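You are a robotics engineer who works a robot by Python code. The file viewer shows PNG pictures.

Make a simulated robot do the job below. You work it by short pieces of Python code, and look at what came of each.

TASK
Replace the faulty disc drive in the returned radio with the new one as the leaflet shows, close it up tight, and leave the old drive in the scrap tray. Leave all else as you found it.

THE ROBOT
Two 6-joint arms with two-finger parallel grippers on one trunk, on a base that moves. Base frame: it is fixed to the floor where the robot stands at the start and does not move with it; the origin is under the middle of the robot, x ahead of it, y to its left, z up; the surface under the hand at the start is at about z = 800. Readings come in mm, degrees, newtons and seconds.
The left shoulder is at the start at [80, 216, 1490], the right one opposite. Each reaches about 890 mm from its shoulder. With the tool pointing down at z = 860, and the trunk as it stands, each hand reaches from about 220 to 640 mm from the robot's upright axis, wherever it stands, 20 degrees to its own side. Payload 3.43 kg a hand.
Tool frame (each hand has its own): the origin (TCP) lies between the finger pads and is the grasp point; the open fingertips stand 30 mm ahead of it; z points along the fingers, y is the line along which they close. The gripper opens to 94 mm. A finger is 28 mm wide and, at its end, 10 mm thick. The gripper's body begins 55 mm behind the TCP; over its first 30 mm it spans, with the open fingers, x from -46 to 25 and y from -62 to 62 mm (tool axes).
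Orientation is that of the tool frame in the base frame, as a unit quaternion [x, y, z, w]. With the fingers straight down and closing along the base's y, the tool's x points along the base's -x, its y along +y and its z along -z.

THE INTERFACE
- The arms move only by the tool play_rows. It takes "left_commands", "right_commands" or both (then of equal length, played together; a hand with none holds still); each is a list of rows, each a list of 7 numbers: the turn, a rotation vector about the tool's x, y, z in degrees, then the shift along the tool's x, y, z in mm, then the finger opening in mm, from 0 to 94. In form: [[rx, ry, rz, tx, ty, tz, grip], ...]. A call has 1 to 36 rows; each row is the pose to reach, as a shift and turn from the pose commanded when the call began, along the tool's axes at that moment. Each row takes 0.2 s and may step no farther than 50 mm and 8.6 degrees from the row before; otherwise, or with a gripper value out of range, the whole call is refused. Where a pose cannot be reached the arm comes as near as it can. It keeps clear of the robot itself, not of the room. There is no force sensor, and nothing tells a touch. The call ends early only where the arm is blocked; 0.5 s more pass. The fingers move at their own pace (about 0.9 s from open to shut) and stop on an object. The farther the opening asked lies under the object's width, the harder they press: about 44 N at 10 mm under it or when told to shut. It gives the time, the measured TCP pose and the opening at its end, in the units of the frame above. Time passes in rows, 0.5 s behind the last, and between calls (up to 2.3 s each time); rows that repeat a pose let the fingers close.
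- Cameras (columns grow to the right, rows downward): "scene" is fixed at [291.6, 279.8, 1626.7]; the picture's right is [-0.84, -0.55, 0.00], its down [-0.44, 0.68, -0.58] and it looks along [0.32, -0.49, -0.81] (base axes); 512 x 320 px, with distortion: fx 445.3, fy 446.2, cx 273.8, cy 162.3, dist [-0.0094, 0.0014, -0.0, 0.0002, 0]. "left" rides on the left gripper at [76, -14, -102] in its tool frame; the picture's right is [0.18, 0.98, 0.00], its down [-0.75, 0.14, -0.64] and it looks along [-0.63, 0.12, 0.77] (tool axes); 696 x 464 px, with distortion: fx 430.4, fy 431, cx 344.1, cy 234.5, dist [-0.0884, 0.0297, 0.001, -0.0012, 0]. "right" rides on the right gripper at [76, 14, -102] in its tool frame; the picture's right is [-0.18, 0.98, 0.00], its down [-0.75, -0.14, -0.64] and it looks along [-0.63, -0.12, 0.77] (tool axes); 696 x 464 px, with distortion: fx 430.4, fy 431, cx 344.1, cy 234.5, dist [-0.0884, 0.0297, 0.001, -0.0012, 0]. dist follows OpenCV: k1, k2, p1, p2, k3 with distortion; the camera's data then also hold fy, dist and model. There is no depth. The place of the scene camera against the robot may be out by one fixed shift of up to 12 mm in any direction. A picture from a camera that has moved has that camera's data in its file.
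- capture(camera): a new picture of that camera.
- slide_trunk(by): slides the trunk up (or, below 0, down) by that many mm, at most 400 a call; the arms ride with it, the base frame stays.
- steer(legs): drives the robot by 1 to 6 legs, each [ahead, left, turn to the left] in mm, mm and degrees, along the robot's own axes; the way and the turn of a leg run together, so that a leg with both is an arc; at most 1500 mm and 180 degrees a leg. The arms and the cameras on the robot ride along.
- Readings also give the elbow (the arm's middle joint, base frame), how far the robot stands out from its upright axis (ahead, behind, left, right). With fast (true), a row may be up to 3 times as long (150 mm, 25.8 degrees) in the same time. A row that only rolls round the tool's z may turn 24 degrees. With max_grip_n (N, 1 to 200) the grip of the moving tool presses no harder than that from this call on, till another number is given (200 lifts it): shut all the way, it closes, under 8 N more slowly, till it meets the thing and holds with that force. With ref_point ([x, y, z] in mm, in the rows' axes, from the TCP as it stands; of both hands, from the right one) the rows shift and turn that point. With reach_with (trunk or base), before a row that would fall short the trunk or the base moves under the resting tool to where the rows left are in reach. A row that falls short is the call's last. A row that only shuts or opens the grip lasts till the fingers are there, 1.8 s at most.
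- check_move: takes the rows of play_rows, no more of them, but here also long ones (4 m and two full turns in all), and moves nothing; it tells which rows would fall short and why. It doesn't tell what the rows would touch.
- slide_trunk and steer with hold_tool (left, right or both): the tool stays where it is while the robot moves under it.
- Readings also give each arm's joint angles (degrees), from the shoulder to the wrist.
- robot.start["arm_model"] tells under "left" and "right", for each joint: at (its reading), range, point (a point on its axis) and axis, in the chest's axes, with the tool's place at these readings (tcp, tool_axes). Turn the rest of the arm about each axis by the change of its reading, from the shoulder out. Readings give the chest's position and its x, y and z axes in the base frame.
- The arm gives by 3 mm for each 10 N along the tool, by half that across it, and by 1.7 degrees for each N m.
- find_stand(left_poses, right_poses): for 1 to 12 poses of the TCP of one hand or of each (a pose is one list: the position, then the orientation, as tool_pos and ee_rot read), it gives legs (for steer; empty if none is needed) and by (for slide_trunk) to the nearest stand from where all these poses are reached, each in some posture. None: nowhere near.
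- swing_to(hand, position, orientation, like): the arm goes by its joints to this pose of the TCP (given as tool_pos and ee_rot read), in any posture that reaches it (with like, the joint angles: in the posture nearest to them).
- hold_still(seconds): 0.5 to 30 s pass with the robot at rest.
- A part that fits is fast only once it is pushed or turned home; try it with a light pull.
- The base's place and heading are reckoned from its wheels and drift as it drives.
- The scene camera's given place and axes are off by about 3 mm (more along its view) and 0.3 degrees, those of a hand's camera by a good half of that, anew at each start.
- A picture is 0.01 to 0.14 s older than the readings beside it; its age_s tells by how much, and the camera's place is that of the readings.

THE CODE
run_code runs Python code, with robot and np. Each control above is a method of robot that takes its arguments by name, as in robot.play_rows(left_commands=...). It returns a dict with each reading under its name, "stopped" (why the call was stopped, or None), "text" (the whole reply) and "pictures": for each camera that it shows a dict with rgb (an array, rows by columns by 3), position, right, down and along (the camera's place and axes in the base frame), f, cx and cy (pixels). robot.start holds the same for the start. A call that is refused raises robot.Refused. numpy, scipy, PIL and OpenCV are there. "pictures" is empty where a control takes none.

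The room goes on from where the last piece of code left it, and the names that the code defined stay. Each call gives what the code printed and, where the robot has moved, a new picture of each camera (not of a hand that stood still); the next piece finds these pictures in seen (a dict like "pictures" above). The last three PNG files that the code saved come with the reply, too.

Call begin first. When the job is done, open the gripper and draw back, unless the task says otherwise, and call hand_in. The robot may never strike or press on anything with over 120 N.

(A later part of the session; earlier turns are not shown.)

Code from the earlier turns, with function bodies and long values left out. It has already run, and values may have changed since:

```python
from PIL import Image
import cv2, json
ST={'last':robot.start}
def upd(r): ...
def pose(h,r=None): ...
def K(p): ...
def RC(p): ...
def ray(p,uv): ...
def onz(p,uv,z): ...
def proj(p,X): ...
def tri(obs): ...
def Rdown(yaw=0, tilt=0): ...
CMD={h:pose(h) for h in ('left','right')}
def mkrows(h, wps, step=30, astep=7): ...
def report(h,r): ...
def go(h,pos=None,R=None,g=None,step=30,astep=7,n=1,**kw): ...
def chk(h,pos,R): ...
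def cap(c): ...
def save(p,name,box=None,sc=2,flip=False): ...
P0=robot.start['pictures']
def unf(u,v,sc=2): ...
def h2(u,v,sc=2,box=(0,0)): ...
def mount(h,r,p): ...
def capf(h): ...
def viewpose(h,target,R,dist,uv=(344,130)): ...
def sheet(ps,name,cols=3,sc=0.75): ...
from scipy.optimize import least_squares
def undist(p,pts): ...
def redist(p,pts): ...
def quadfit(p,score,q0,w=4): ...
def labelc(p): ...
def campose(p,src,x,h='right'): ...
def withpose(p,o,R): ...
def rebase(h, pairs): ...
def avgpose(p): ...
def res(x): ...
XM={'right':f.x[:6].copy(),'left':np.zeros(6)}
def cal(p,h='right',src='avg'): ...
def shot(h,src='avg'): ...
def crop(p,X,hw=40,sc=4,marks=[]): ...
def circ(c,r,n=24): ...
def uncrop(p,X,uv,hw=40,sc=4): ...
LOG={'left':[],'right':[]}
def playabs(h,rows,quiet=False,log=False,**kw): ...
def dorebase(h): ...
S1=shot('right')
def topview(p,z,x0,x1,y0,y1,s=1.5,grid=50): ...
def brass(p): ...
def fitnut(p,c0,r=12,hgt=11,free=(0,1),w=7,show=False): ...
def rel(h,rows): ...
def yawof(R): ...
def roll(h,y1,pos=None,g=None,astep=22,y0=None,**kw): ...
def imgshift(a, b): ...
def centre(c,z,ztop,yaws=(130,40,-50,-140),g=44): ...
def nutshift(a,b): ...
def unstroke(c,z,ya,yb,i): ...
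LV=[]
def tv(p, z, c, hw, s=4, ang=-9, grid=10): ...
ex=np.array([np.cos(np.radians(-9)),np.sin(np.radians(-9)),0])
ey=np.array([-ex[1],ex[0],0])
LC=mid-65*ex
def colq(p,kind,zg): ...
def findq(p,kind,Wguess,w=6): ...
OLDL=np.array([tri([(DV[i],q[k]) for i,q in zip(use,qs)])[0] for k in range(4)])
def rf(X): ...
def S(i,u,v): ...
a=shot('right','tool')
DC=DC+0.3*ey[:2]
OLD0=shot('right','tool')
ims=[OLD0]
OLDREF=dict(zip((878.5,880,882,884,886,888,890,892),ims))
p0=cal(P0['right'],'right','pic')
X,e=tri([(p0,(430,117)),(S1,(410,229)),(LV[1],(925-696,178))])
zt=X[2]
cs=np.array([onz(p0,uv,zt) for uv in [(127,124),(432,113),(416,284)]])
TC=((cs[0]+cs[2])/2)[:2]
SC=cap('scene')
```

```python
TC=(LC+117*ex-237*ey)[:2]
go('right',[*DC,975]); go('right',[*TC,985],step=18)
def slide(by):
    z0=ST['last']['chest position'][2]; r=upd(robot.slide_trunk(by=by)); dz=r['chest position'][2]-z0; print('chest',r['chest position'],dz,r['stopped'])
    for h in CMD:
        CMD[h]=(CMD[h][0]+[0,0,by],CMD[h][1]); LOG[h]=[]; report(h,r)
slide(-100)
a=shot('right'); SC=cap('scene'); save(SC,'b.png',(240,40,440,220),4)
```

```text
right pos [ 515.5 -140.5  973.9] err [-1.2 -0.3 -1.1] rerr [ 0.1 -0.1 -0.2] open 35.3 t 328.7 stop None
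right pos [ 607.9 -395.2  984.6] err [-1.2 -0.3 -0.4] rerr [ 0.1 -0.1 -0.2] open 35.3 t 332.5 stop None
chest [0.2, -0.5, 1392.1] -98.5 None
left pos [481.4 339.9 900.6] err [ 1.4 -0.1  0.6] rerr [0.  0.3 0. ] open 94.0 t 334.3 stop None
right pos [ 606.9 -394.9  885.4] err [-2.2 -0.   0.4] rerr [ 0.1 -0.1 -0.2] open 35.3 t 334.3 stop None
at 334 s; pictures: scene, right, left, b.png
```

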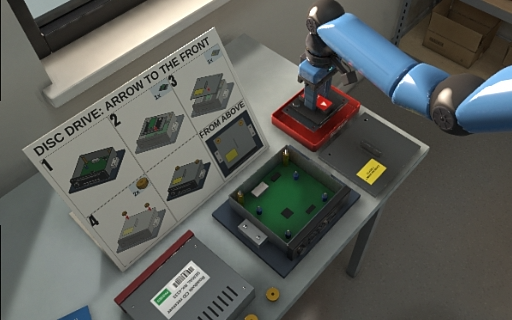

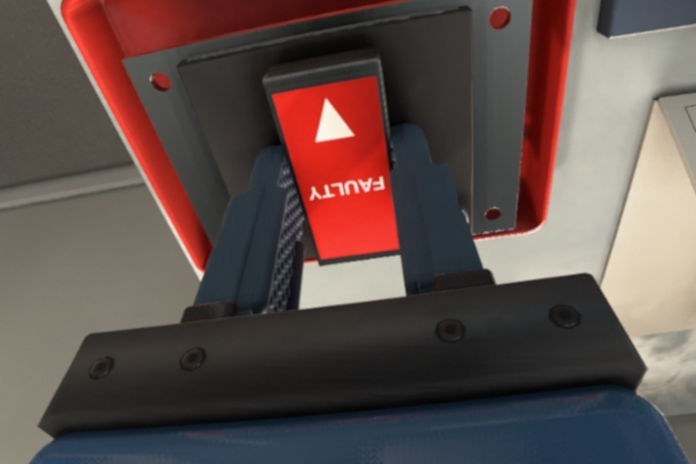

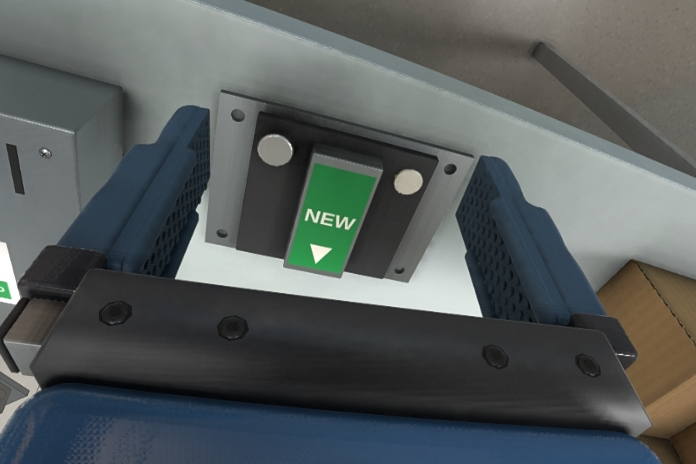

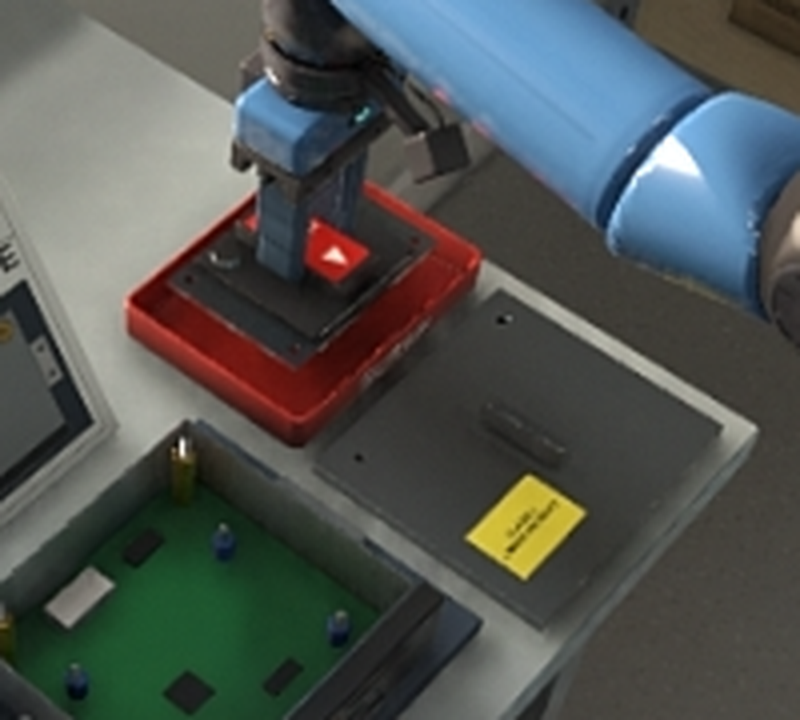

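```python
go('right',[*TC,865],step=6); a=shot('right')
for z in (858,853,850,848,846,844,842,840,838,836):
    go('right',[*TC,z])
    if pose('right')[0][2]-z>2.4: break
SC=cap('scene'); save(SC,'b.png',(240,40,440,220),4); save(a,'a.png',sc=1)
```

```text
right pos [ 607.  -394.1  864.3] err [-2.1  0.8 -0.7] rerr [ 0.1 -0.1 -0.2] open 35.3 t 335.6 stop None
right pos [ 609.  -394.1  857.6] err [-0.1  0.8 -0.4] rerr [ 0.1 -0.1 -0.2] open 35.3 t 336.1 stop None
right pos [ 608.7 -394.4  852.7] err [-0.4  0.5 -0.3] rerr [ 0.1 -0.1 -0.2] open 35.3 t 336.8 stop None
right pos [ 608.  -393.1  850.2] err [-1.1  1.8  0.2] rerr [ 0.1 -0.1 -0.2] open 35.3 t 337.3 stop None
right pos [ 608.3 -393.2  849.7] err [-0.8  1.7  1.7] rerr [ 0.1 -0.1 -0.2] open 35.3 t 337.8 stop None
right pos [ 608.  -393.1  849.7] err [-1.1  1.8  3.7] rerr [ 0.1 -0.1 -0.2] open 35.3 t 338.1 stop None
at 338 s; pictures: scene, right, b.png, a.png
```

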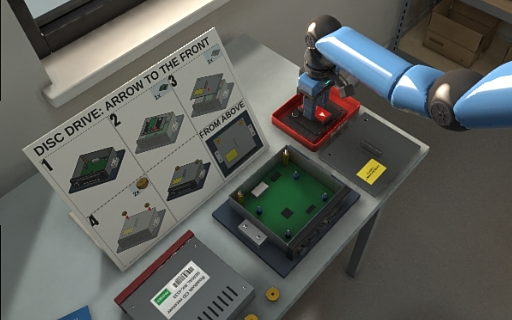

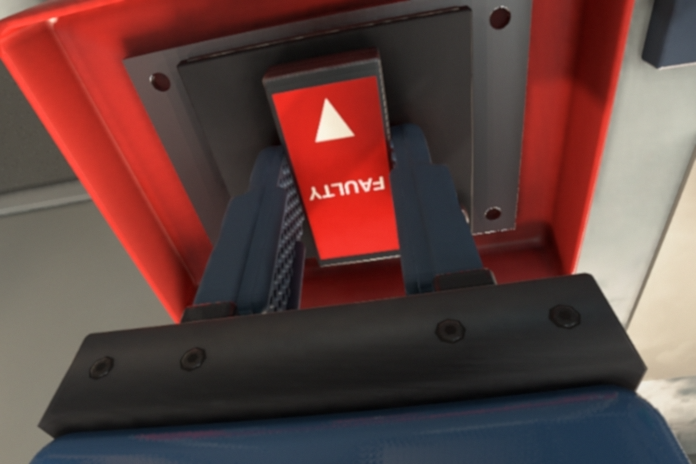

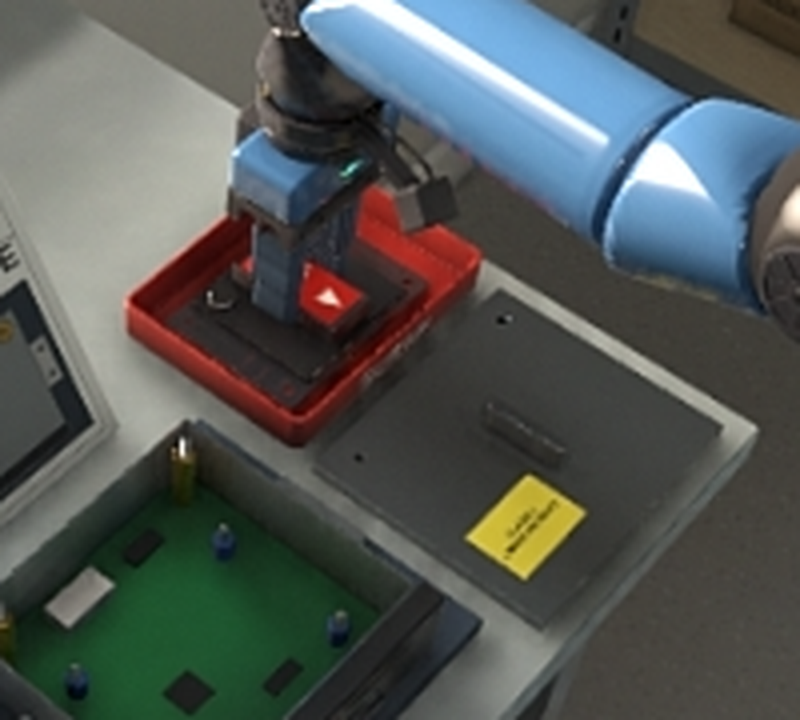

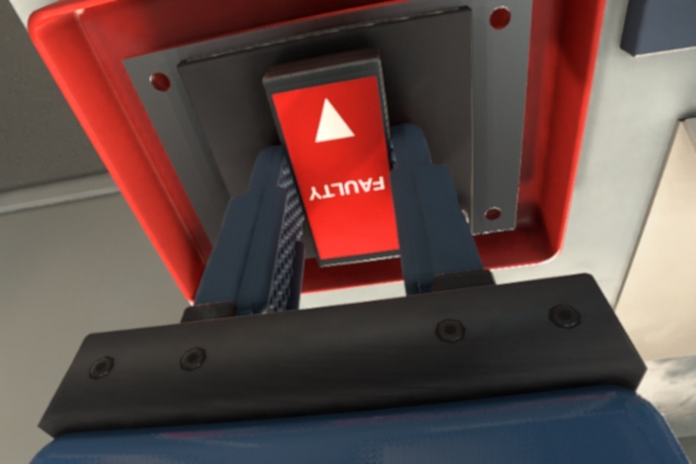

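```python
go('right',[*TC,849.3]); go('right',g=54,n=4); go('right',[*TC,880],step=10); a=shot('right'); go('right',[*TC,930],g=94)
EV=[]
for pos,y in [([520,-140,925],-9),([490,-135,915],-9),([520,-125,915],81),([520,-150,915],150),([520,-155,915],-99)]:
    roll('right',y,pos=pos,log=True); EV.append(shot('right','tool'))
sheet(EV+[a],'a.png',2,1)
```

```text
right pos [ 607.7 -393.1  850.1] err [-1.4  1.8  0.8] rerr [ 0.1  0.1 -0.2] open 35.3 t 338.9 stop None
right pos [ 608.  -393.1  849.8] err [-1.1  1.8  0.5] rerr [ 0.1  0.1 -0.2] open 54.3 t 340.3 stop None
right pos [ 608.  -394.5  879.1] err [-1.1  0.4 -0.9] rerr [ 0.1 -0.  -0.2] open 54.3 t 341.5 stop None
right pos [ 609.2 -395.1  927.6] err [ 0.1 -0.2 -2.4] rerr [ 0.1 -0.  -0.2] open 94.0 t 342.4 stop None
right pos [ 518.2 -138.7  923.9] err [-1.8  1.3 -1.1] rerr [ 0.1 -0.  -0.2] open 94.0 t 345.0 stop None
right pos [ 486.4 -134.9  915. ] err [-3.6  0.1  0. ] rerr [ 0.1 -0.  -0.2] open 94.0 t 345.8 stop None
right pos [ 519.  -125.   915.3] err [-1.   0.   0.3] rerr [ 0.1 -0.2 -0.1] open 94.0 t 348.5 stop None
right pos [ 518.5 -149.8  914.5] err [-1.5  0.2 -0.5] rerr [ 0.4 -0.2 -0.1] open 94.0 t 350.7 stop None
right pos [ 519.4 -154.5  915.3] err [-0.6  0.5  0.3] rerr [0.3 0.2 0. ] open 94.0 t 357.7 stop None
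at 358 s; pictures: scene, right, a.png
```

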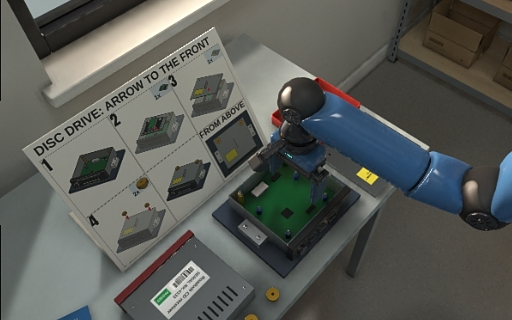

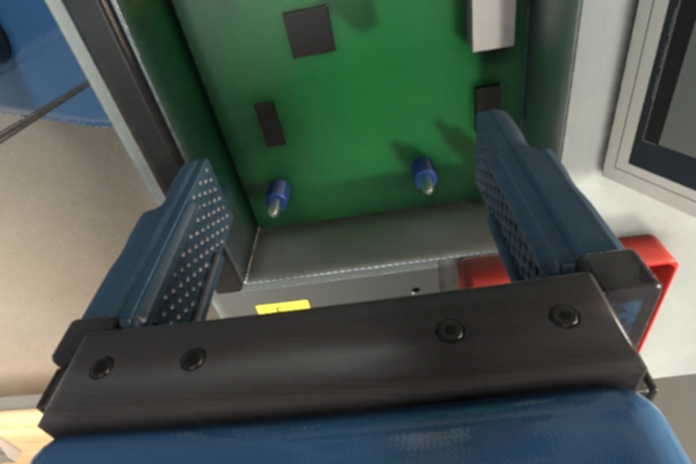

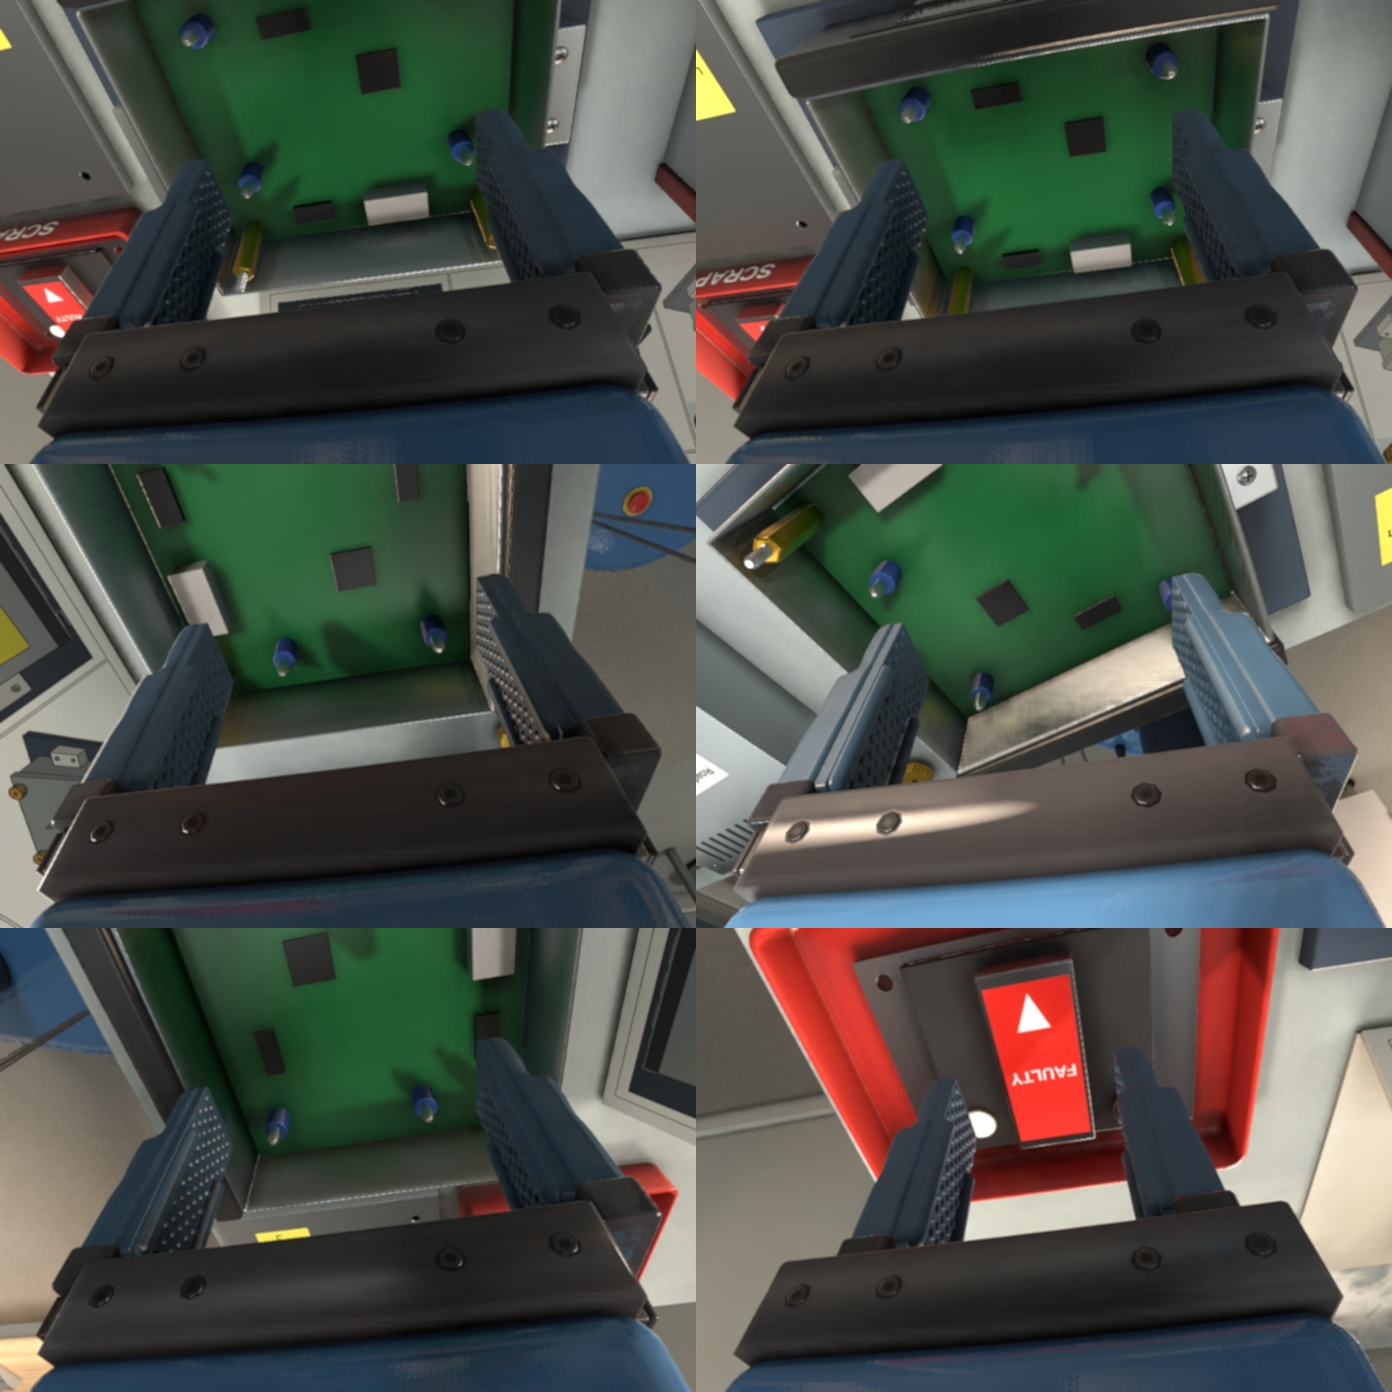

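```python
roll('right',-9); go('right',[500,-390,925],step=25)
LOG['left']=[]
nd=np.array([545,347,828.])
planL=[(0,0,205,(344,130)),(-50,0,205,(344,130)),(-100,0,205,(344,130)),(-50,12,215,(344,130)),(0,15,215,(344,130)),(45,0,205,(344,130)),(90,0,205,(344,130)),(135,0,205,(344,130)),(175,0,205,(344,130)),(175,0,175,(344,160))]
for y,t,d,uv in planL:
    R=Rdown(y,t); q=viewpose('left',nd,R,d,uv); print(y,t,q,chk('left',q,R)[:110])
```

```text
right pos [ 518.6 -154.1  915.6] err [-1.4  0.9  0.6] rerr [-0.2  0.  -0.1] open 94.0 t 359.3 stop None
right pos [ 498.3 -389.7  924.5] err [-1.7  0.3 -0.5] rerr [-0.3  0.  -0.1] open 94.0 t 361.9 stop None
0 0 [531.1 345.  910.7] every row is in reach
-50 0 [534.5 356.4 910.7] every row is in reach
-100 0 [545.4 361.1 910.7] every row is in reach
-50 12 [519.  373.5 913.8] every row is in reach
0 15 [503.6 344.1 911.8] every row is in reach
45 0 [536.6 335.7 910.7] every row is in reach
90 0 [547.  333.1 910.7] every row is in reach
135 0 [556.3 338.6 910.7] every row is in reach
175 0 [559.1 347.8 910.7] every row is in reach
175 0 [556.1 347.5 878.3] every row is in reach
at 362 s; pictures: scene, right
```

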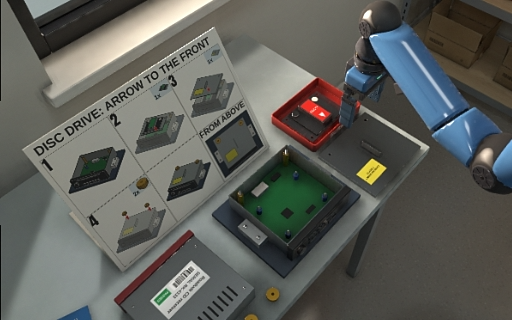

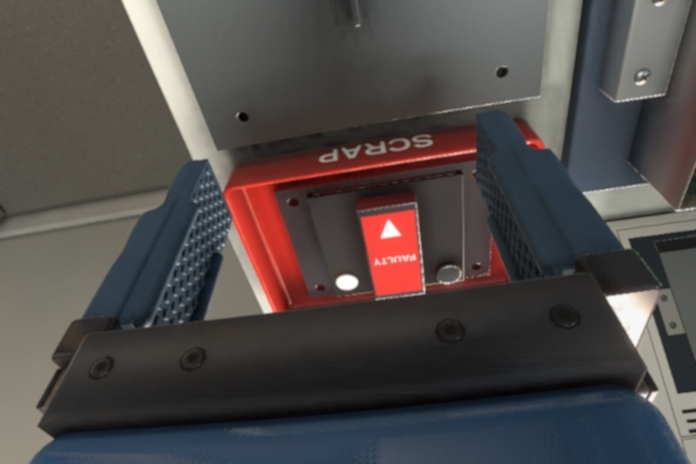

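```python
CALL=[]
for y,t,d,uv in planL:
    R=Rdown(y,t); q=viewpose('left',nd,R,d,uv)
    go('left',q,R,astep=8,log=True)
    p=capf('left'); p['cmd']=CMD['left']; CALL.append(p)
dR,dt=dorebase('left')
for p in CALL: p['cmd']=(dR.apply(p['cmd'][0])+dt,dR*p['cmd'][1]); avgpose(p)
sheet(CALL,'a.png')
```

```text
left pos [530.9 343.5 911.4] err [-0.2 -1.5  0.7] rerr [0.  0.3 0. ] open 94.0 t 362.8 stop None
left pos [536.5 357.4 910.1] err [ 2.   1.  -0.6] rerr [0.5 0.  0.3] open 94.0 t 364.6 stop None
left pos [546.3 362.1 908.5] err [ 0.9  1.  -2.2] rerr [ 0.1 -0.1  0.3] open 94.0 t 366.4 stop None
left pos [521.4 374.4 913.2] err [ 2.4  0.9 -0.6] rerr [ 0.2 -0.1 -0. ] open 94.0 t 368.2 stop None
left pos [505.6 343.9 912. ] err [ 2.  -0.2  0.2] rerr [-0.1  0.2  0. ] open 94.0 t 370.1 stop None
left pos [539.1 336.3 910.9] err [2.5 0.6 0.2] rerr [0.  0.3 0.1] open 94.0 t 371.9 stop None
left pos [548.8 333.  910.2] err [ 1.8 -0.1 -0.5] rerr [-0.4  0.4 -0.4] open 94.0 t 373.5 stop None
left pos [558.  339.3 911.2] err [1.7 0.7 0.5] rerr [-0.3 -0.  -0.1] open 94.0 t 375.3 stop None
left pos [561.5 349.1 910.7] err [2.4 1.3 0. ] rerr [-0.2  0.  -0.1] open 94.0 t 376.9 stop None
left pos [557.4 347.5 876.4] err [ 1.3  0.  -1.9] rerr [-0.2 -0.1  0. ] open 94.0 t 377.8 stop None
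dR [-0.17, 0.2, -0.02] resid [0.77, 0.78, 0.89]
at 378 s; pictures: scene, left, a.png
```

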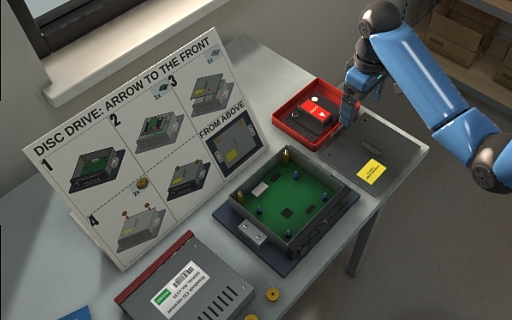

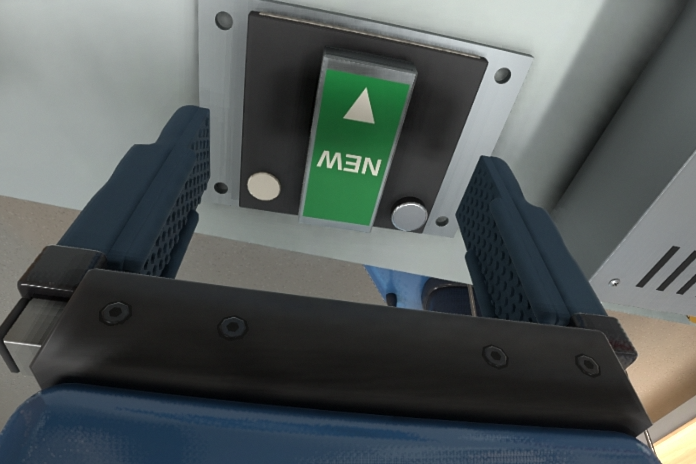

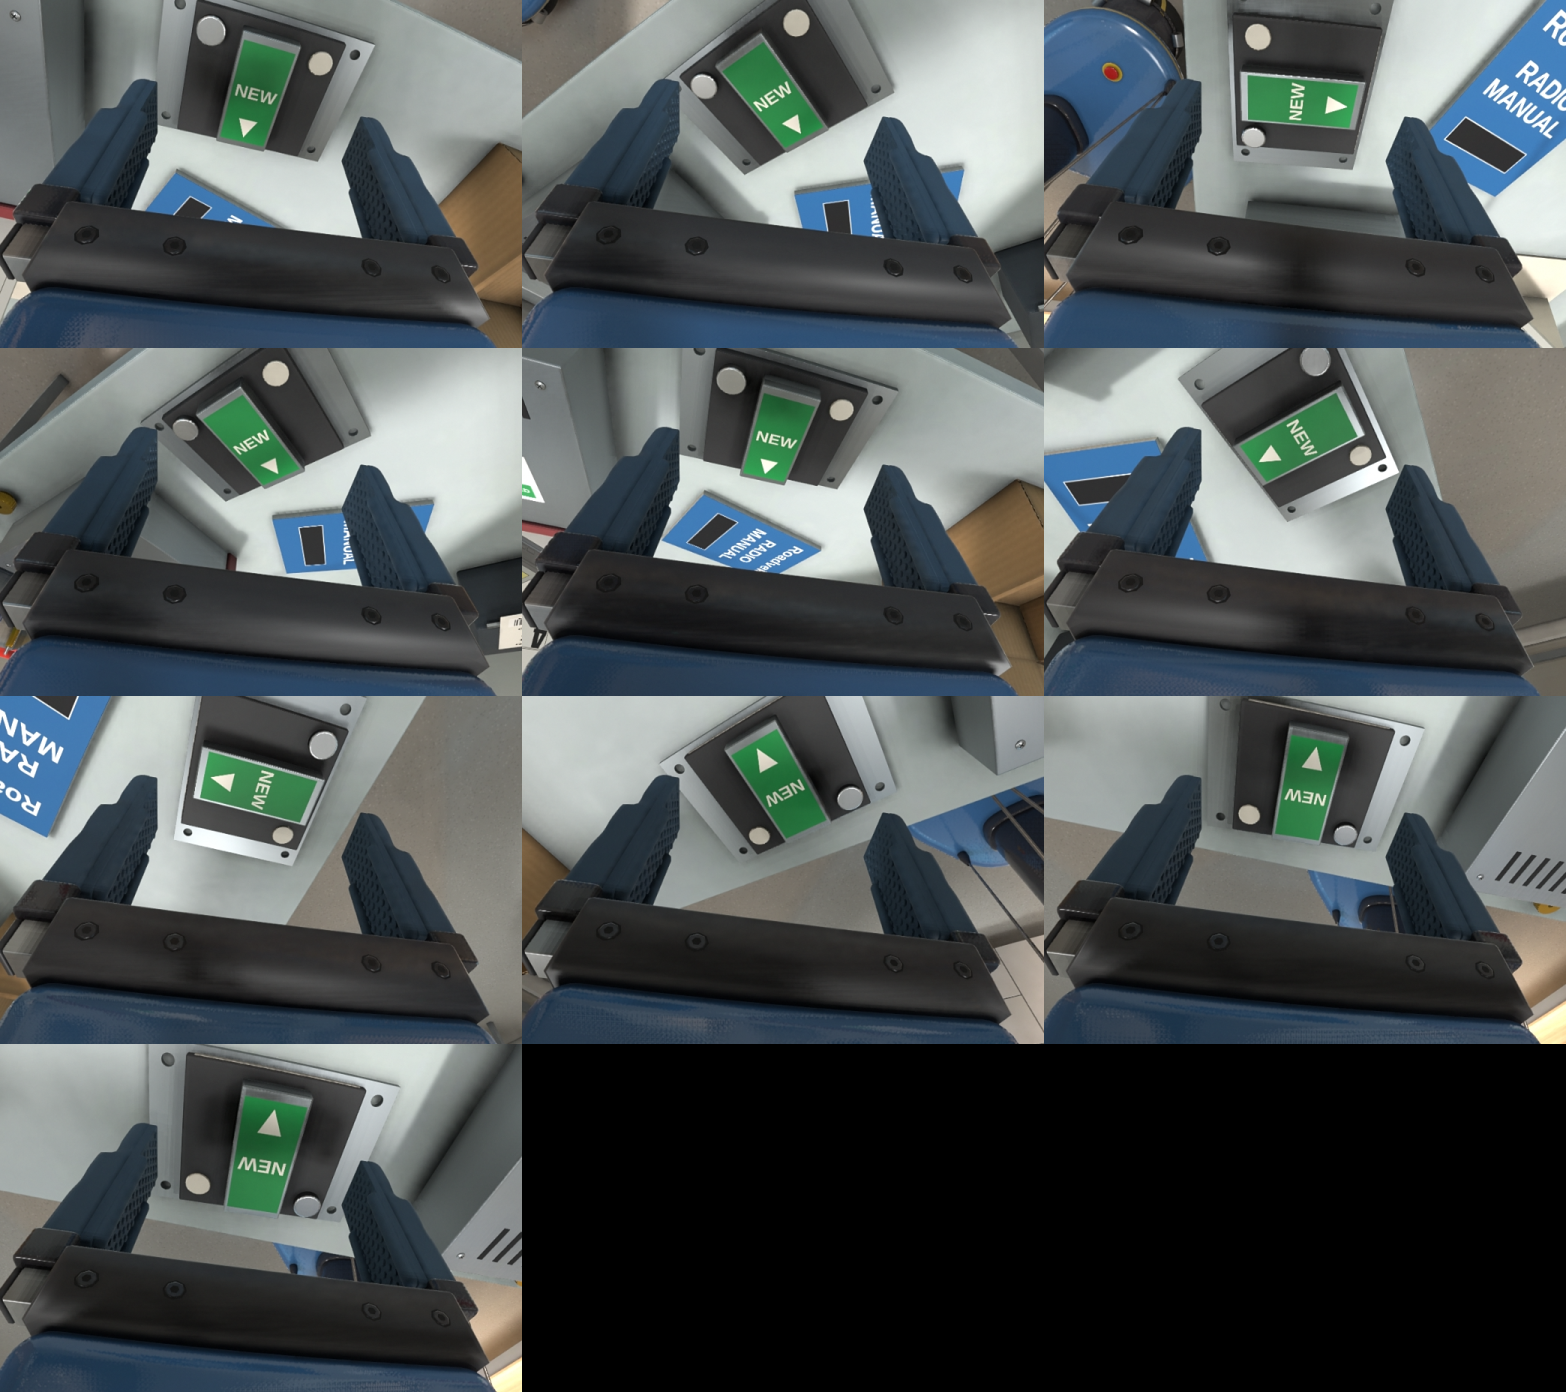

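```python
def greenq(p,z=828):
    s=colq(p,'green',0); m=(s>0.09).astype(np.uint8)
    c=max(cv2.findContours(m,cv2.RETR_EXTERNAL,cv2.CHAIN_APPROX_NONE)[0],key=cv2.contourArea)
    for eps in (6,8,10,14):
        q=cv2.approxPolyDP(cv2.convexHull(c),eps,True)[:,0].astype(float)
        if len(q)==4: break
    q=quadfit(p,s,q,4); q=quadfit(p,s,q,3)
    W=np.array([onz(p,u,z) for u in q]); d=W-W.mean(0); o=np.argsort(np.arctan2(d[:,1],d[:,0]))
    return q[o],W[o]
for p in CALL:
    p['lab'],W=greenq(p); print(W.mean(0),end=' ')
print()
for zs in (100,0.7):
    def res(x):
        X=np.c_[x[7:].reshape(4,2),np.full(4,x[6])]
        return np.r_[np.concatenate([(proj(withpose(p,*campose(p,'avg',x,'left')),X)-p['lab']).ravel() for p in CALL]),x[:3]/2,x[3:6]/0.2,(x[6]-827.5)/zs]
    f=least_squares(res,np.r_[np.zeros(6),828,W[:,:2].ravel()]); print(np.sqrt(np.mean(f.fun**2)),f.x[:7].round(2).tolist())
XM['left']=f.x[:6].copy(); NEWL=np.c_[f.x[7:].reshape(4,2),np.full(4,f.x[6])]; print(NEWL,NEWL.mean(0))
d=(NEWL[1]-NEWL[0]+NEWL[2]-NEWL[3])/2; angN=np.degrees(np.arctan2(d[1],d[0])); print(angN,np.linalg.norm(d))
```

```text
[544.6 342.  828. ] [544.3 344.  828. ] [546.1 344.8 828. ] [544.5 345.2 828. ] [543.6 343.1 828. ] [545.3 341.6 828. ] [547.1 341.1 828. ] [548.1 343.7 828. ] [548.6 344.4 828. ] [549.1 345.1 828. ] 
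0.7735288759696303 [1.47, -1.08, -0.96, 0.12, 0.15, 0.12, 822.56]
0.8932272195862341 [0.56, -0.93, -2.04, 0.05, 0.15, 0.12, 825.77]
[[511.6 332.  825.8]
 [579.2 325.9 825.8]
 [582.  356.6 825.8]
 [514.3 362.7 825.8]] [546.8 344.3 825.8]
-5.169809228674185 67.95574135357776
at 378 s; pictures: none, as the robot has not moved
```

```python
NC=NEWL.mean(0)[:2]; yN=180+angN
go('left',[*NC,880],Rdown(yN),g=0,n=5)
go('left',[*NC,864],step=6)
for z in (861,859,857,855,853,851,849,847):
    go('left',[*NC,z])
    if pose('left')[0][2]-z>2.6: break
a=shot('left','tool')
go('left',[*NC,875],step=6); go('left',g=54)
save(a,'a.png',sc=1)
```

```text
left pos [545.5 344.1 879.2] err [-1.3 -0.2 -0.8] rerr [-0.1 -0.1 -0.1] open 0.0 t 379.0 stop None
left pos [545.6 344.1 864.6] err [-1.2 -0.2  0.6] rerr [-0.2 -0.1 -0.1] open 0.0 t 380.0 stop None
left pos [547.  345.  859.4] err [ 0.2  0.7 -1.6] rerr [-0.1 -0.1 -0.1] open 0.0 t 380.5 stop None
left pos [546.7 343.7 858.6] err [-0.1 -0.6 -0.4] rerr [-0.1 -0.1 -0.1] open 0.0 t 381.1 stop None
left pos [547.3 345.  857. ] err [0.5 0.7 0. ] rerr [-0.2 -0.1 -0.1] open 0.0 t 381.7 stop None
left pos [546.5 345.  855.5] err [-0.3  0.7  0.5] rerr [-0.2 -0.1 -0.1] open 0.0 t 382.2 stop None
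left pos [546.5 345.8 854.1] err [-0.3  1.5  1.1] rerr [-0.2 -0.1 -0.1] open 0.0 t 382.7 stop None
left pos [546.9 344.2 852.9] err [ 0.1 -0.1  1.9] rerr [-0.1  0.  -0.2] open 0.0 t 383.3 stop None
left pos [546.8 344.1 852.9] err [ 0.  -0.2  3.9] rerr [-0.1  0.  -0.2] open 0.0 t 383.6 stop None
left pos [546.9 345.  875.3] err [0.1 0.7 0.3] rerr [-0.2 -0.1 -0.2] open 0.0 t 384.9 stop None
left pos [547.2 344.9 874.9] err [ 0.4  0.6 -0.1] rerr [-0.2 -0.1 -0.1] open 53.0 t 385.9 stop None
at 386 s; pictures: scene, left, a.png
```

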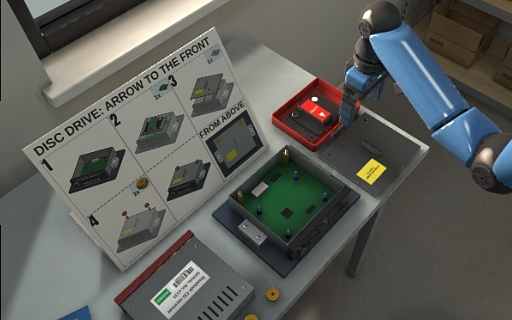

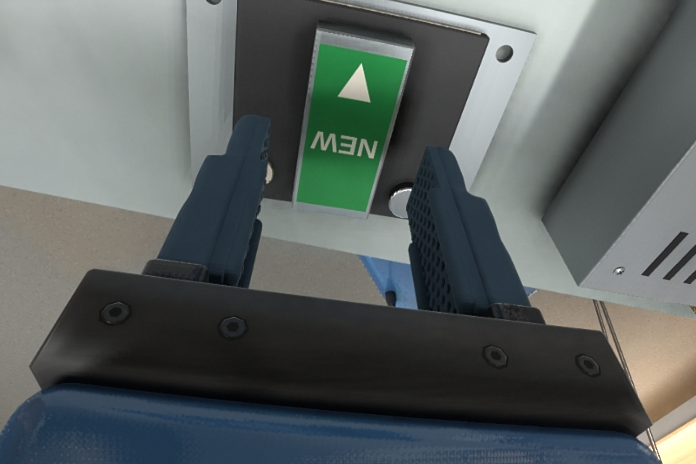

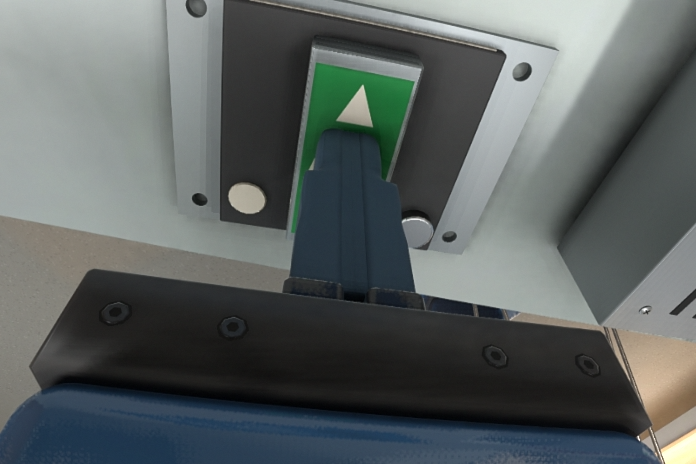

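```python
def res(x):
    X=np.c_[x[7:].reshape(4,2),np.full(4,x[6])]
    return np.r_[np.concatenate([(proj(withpose(p,*campose(p,'avg',x,'left')),X)-p['lab']).ravel() for p in CALL]),x[:3]/2,x[3:6]/0.2,(x[6]-823.3)/0.3]
f=least_squares(res,np.r_[np.zeros(6),823,W[:,:2].ravel()]); print(np.sqrt(np.mean(f.fun**2)),f.x[:7].round(2).tolist())
XM['left']=f.x[:6].copy(); NEWL=np.c_[f.x[7:].reshape(4,2),np.full(4,f.x[6])]; print(NEWL.mean(0))
d=(NEWL[1]-NEWL[0]+NEWL[2]-NEWL[3])/2; angN=np.degrees(np.arctan2(d[1],d[0])); print(angN,np.linalg.norm(d))
NC=NEWL.mean(0)[:2]; yN=180+angN
go('left',[*NC,843.5],Rdown(yN),step=7)
a=shot('left','tool'); Image.fromarray(tv(a,823.3,a['tool'][0],60,5,ang=yN)).save('b.png')
```

```text
0.7775057744593986 [1.26, -1.05, -1.16, 0.11, 0.15, 0.12, 823.23]
[546.8 344.2 823.2]
-5.1701353761042474 68.49940324476741
left pos [547.1 345.2 844. ] err [0.3 1.  0.5] rerr [-0.2 -0.2 -0.1] open 53.0 t 387.3 stop None
at 387 s; pictures: scene, left, b.png
```

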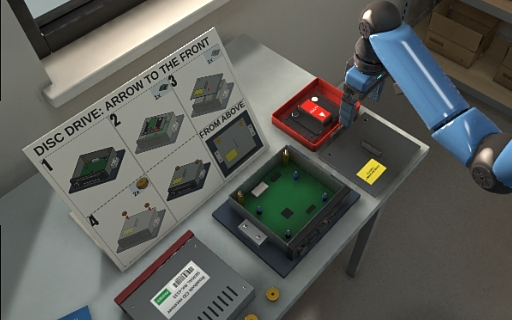

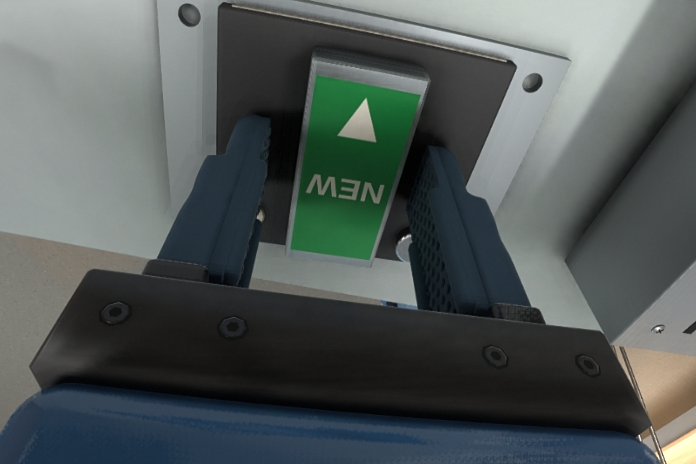

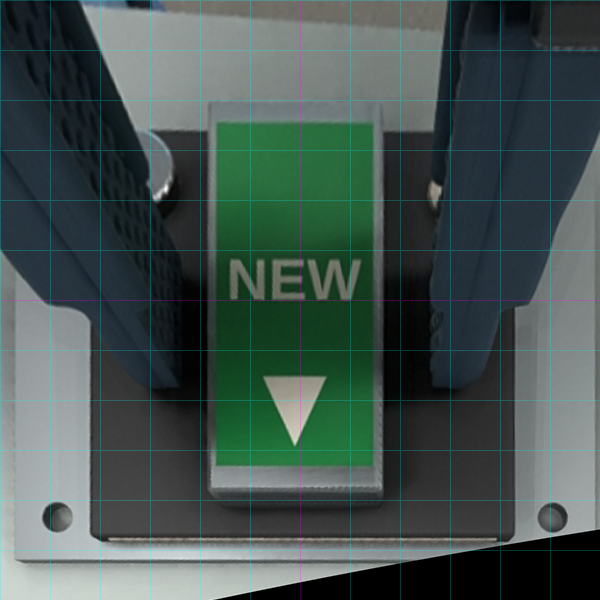

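```python
hx=np.array([np.cos(np.radians(yN)),np.sin(np.radians(yN))]); hy=np.array([-hx[1],hx[0]])
NC2=NC+1.0*hx+1.0*hy
go('left',[*NC2,843.2]); go('left',g=0)
NEW0=shot('left','tool')
go('left',[*NC2,860],step=5); go('left',[*NC2,925],step=15)
NEW1=shot('left','tool')
print(chk('left',[*DC,930],Rdown(-9)),chk('left',[*DC,955],Rdown(-9)),chk('left',[*DC,875],Rdown(-9)),chk('left',[540,200,945],Rdown(-9)))
sheet([NEW0,NEW1],'a.png',2,1)
```

```text
left pos [544.8 343.6 843.1] err [-1.   0.3 -0.1] rerr [-0.2 -0.1 -0.1] open 53.0 t 387.8 stop None
left pos [545.  343.6 842.9] err [-0.8  0.3 -0.3] rerr [-0.2 -0.2 -0.1] open 35.5 t 389.6 stop None
left pos [545.1 343.9 861.2] err [-0.7  0.6  1.2] rerr [-0.2 -0.2 -0.1] open 35.5 t 391.2 stop None
left pos [545.8 341.7 924.8] err [ 0.  -1.6 -0.2] rerr [-0.1 -0.2 -0.1] open 35.5 t 392.6 stop None
left hand would fall short: row 1 (row 1: joint 6 at its end (1 is at the shoulder); short by 457.0 mm and 166.0 degrees; another posture of the arm reaches the last pose; with reach_with the robot looks for a place from which the rows are in reach) left hand would fall short: row 1 (row 1: joint 6 at its end (1 is at the shoulder); short by 458.0 mm and 166.0 degrees; another posture of the arm reaches the last pose; with reach_with the robot looks for a place from which the rows are in reach) left hand would fall short: row 1 (row 1: joint 6 at its end (1 is at the shoulder); short by 460.0 mm and 166.0 degrees; another posture of the arm reaches the last pose; with reach_with the robot looks for a place from which the rows are in reach) left hand would fall short: row 1 (row 1: joint 6 at its end (1 is at the shoulder); short by 136.0 mm and 164.0 degrees; another posture of the arm reaches the last pose; with reach_with the robot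 looks for a place from which the rows are in reach)
at 393 s; pictures: scene, left, a.png
```

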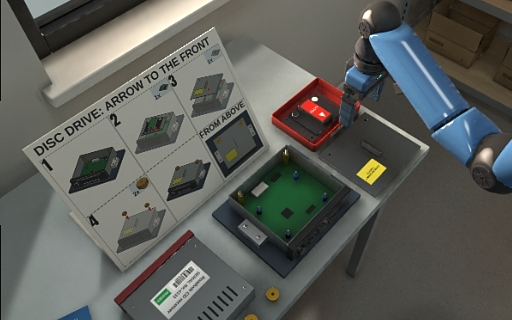

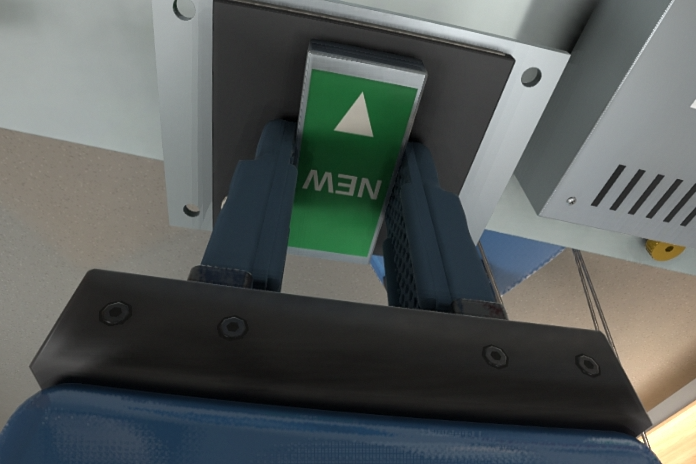

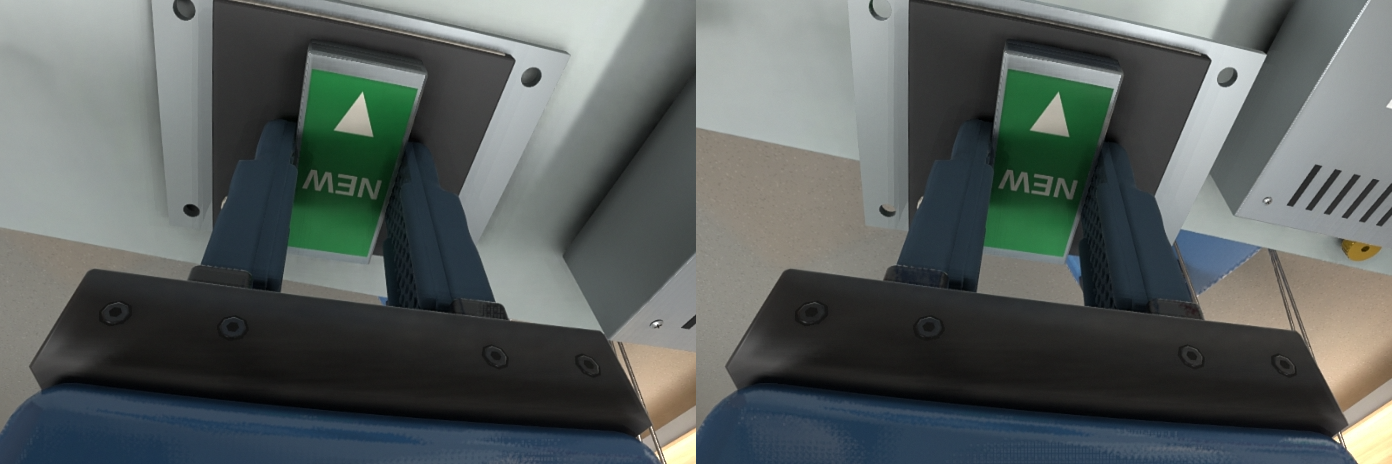

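```python
roll('left',-9,astep=8)
print(chk('left',[*DC,940],Rdown(-9)),chk('left',[*DC,872],Rdown(-9)),chk('left',[540,200,940],Rdown(-9)))
LOG['left']=[]
go('left',[535,150,940],step=18,log=True)
go('left',[*DC,940],step=18,log=True)
a=shot('left','tool')
T=a['tool'][0]
Image.fromarray(tv(a,T[2]-38.5,T,80,5)).save('a.png')
```

```text
left pos [545.9 344.8 926. ] err [0.1 1.5 1. ] rerr [0.1 0.1 0.2] open 35.5 t 397.5 stop None
every row is in reach every row is in reach every row is in reach
left pos [534.5 149.7 941.4] err [-0.5 -0.3  1.4] rerr [ 0.1  0.1 -0.1] open 35.5 t 400.2 stop None
left pos [ 515.1 -140.1  941.4] err [-1.6  0.1  1.4] rerr [ 0.1  0.1 -0.1] open 35.5 t 404.0 stop None
at 404 s; pictures: scene, left, a.png
```

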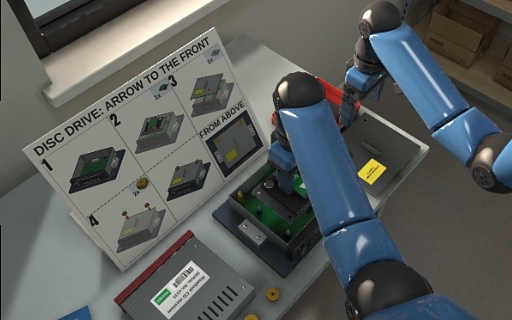

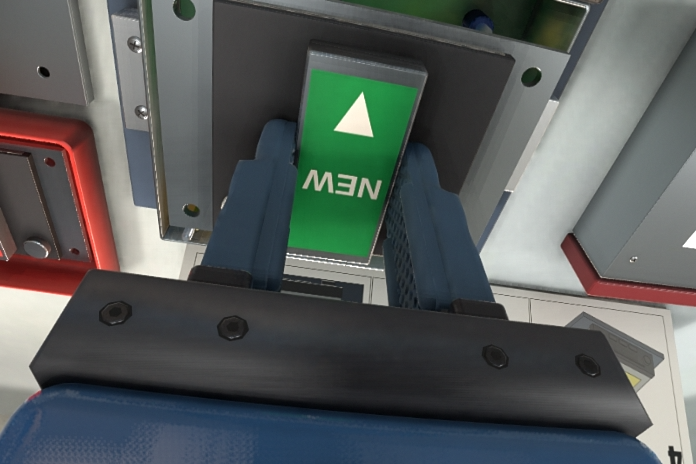

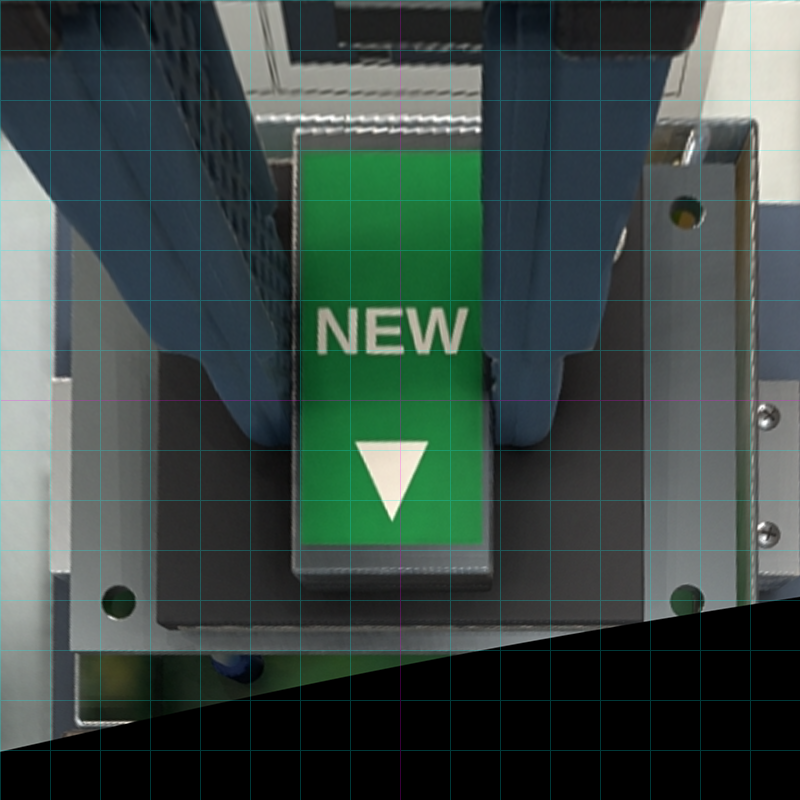

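```python
def S(i,u,v): return (EV[i],(u-696*(i%2),v-464*(i//2)))
pins={'FR':[S(0,190,38),S(1,907,117),S(4,274,1142)],'FL':[S(1,1170,73),S(2,438,649),S(3,979,706)],'BL':[S(0,469,160),S(1,1170,217),S(2,283,671),S(3,877,593)],'BR':[S(0,248,194),S(1,959,247),S(4,429,1118)]}
PIN={}
for k,o in pins.items():
    X,e=tri(o); PIN[k]=X; print(k,X,rf(X)[0],e)
ims=[]
for k,o in pins.items():
    for p,uv in o: ims.append(crop(p,PIN[k],25,6,[PIN[k]]))
sheet(ims,'a.png',5,1)
o=OLDREF[892]; T=o['tool'][0]
for uv in [(159,82),(499,17),(493,213)]:
    X=onz(o,uv,T[2]-38.3); d=X-T; print(d@ex,d@ey)
print(rf(OLD0['tool'][0]),rf([*DC,0]),rf(OLDL.mean(0)))
```

```text
FR [ 466.7 -190.7  842.8] [-55.6 -57.6 842.8] [1.59, 0.35, 1.68]
FL [485.8 -76.9 843.6] [-54.5  57.8 843.6] [0.99, 1.49, 0.56]
BL [563.5 -88.8 842.1] [ 24.1  58.2 842.1] [0.46, 1.42, 1.81, 0.97]
BR [ 546.1 -204.   841.3] [ 24.9 -58.3 841.3] [1.17, 1.02, 1.28]
-39.9662561224412 -57.32503974598863
-40.32268471044115 56.91160744141354
38.09504599387328 57.16750935881748
[[-13.7   0.2 877.8]] [[-14.1   0.1   0. ]] [[-14.1  -0.2 858.3]]
at 404 s; pictures: a.png
```

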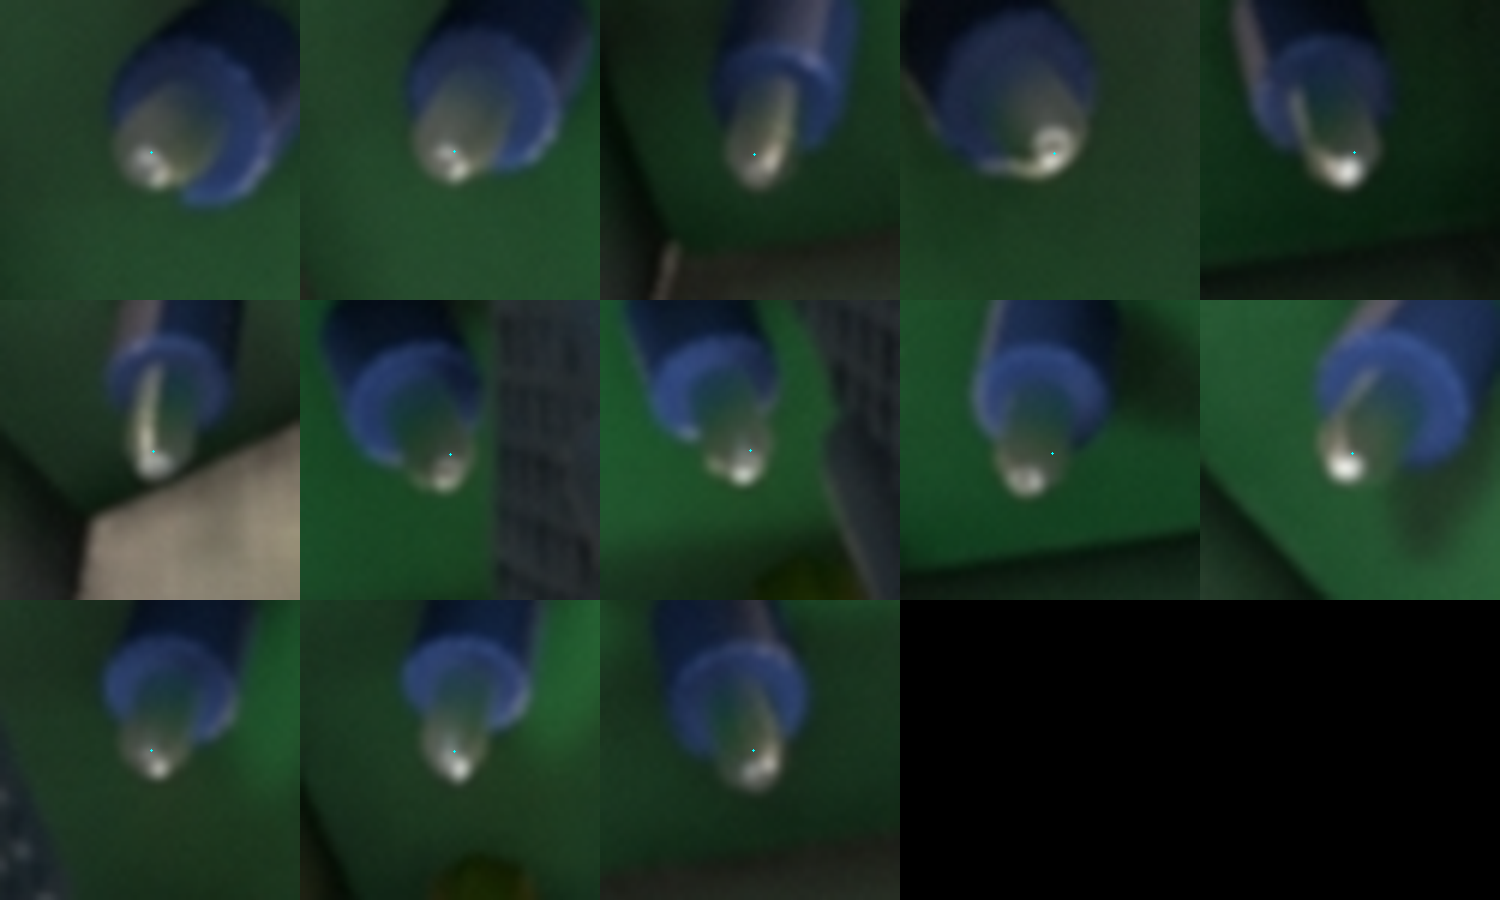

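```python
def W2(x,y): return (LC+x*ex+y*ey)[:2]
go('left',[*W2(-13.7,0.6),920],step=8,log=True); a=shot('left','tool')
go('left',[*W2(-13.7,0.6),900],step=6,log=True); b=shot('left','tool')
dorebase('left')
go('left',[*W2(-13.7,0.6),888],step=4,log=True); c=shot('left','tool')
PM={k:np.r_[W2(-15.1+sx*39,sy*57),845] for k,sx,sy in [('FR',-1,-1),('FL',-1,1),('BR',1,-1),('BL',1,1)]}
def pinview(ps,name='a.png'):
    sheet([crop(p,PM[k],30,6,[PM[k],circ(PM[k]-[0,0,9],5,12)]) for p in ps for k in ('FR','FL','BR')],name,3,1)
pinview([a,b,c])
```

```text
left pos [ 514.9 -139.6  919.9] err [-2.2  0.2 -0.1] rerr [0.1 0.1 0.1] open 35.5 t 404.8 stop None
left pos [ 515.5 -140.9  900.7] err [-1.6 -1.1  0.7] rerr [0.1 0.1 0.1] open 35.5 t 406.1 stop None
dR [-0.11, 0.12, -0.0] resid [0.6, 0.49, 0.77]
left pos [ 517.9 -140.2  886.8] err [ 0.8 -0.4 -1.2] rerr [-0.   0.   0.1] open 35.5 t 407.2 stop None
at 407 s; pictures: scene, left, a.png
```

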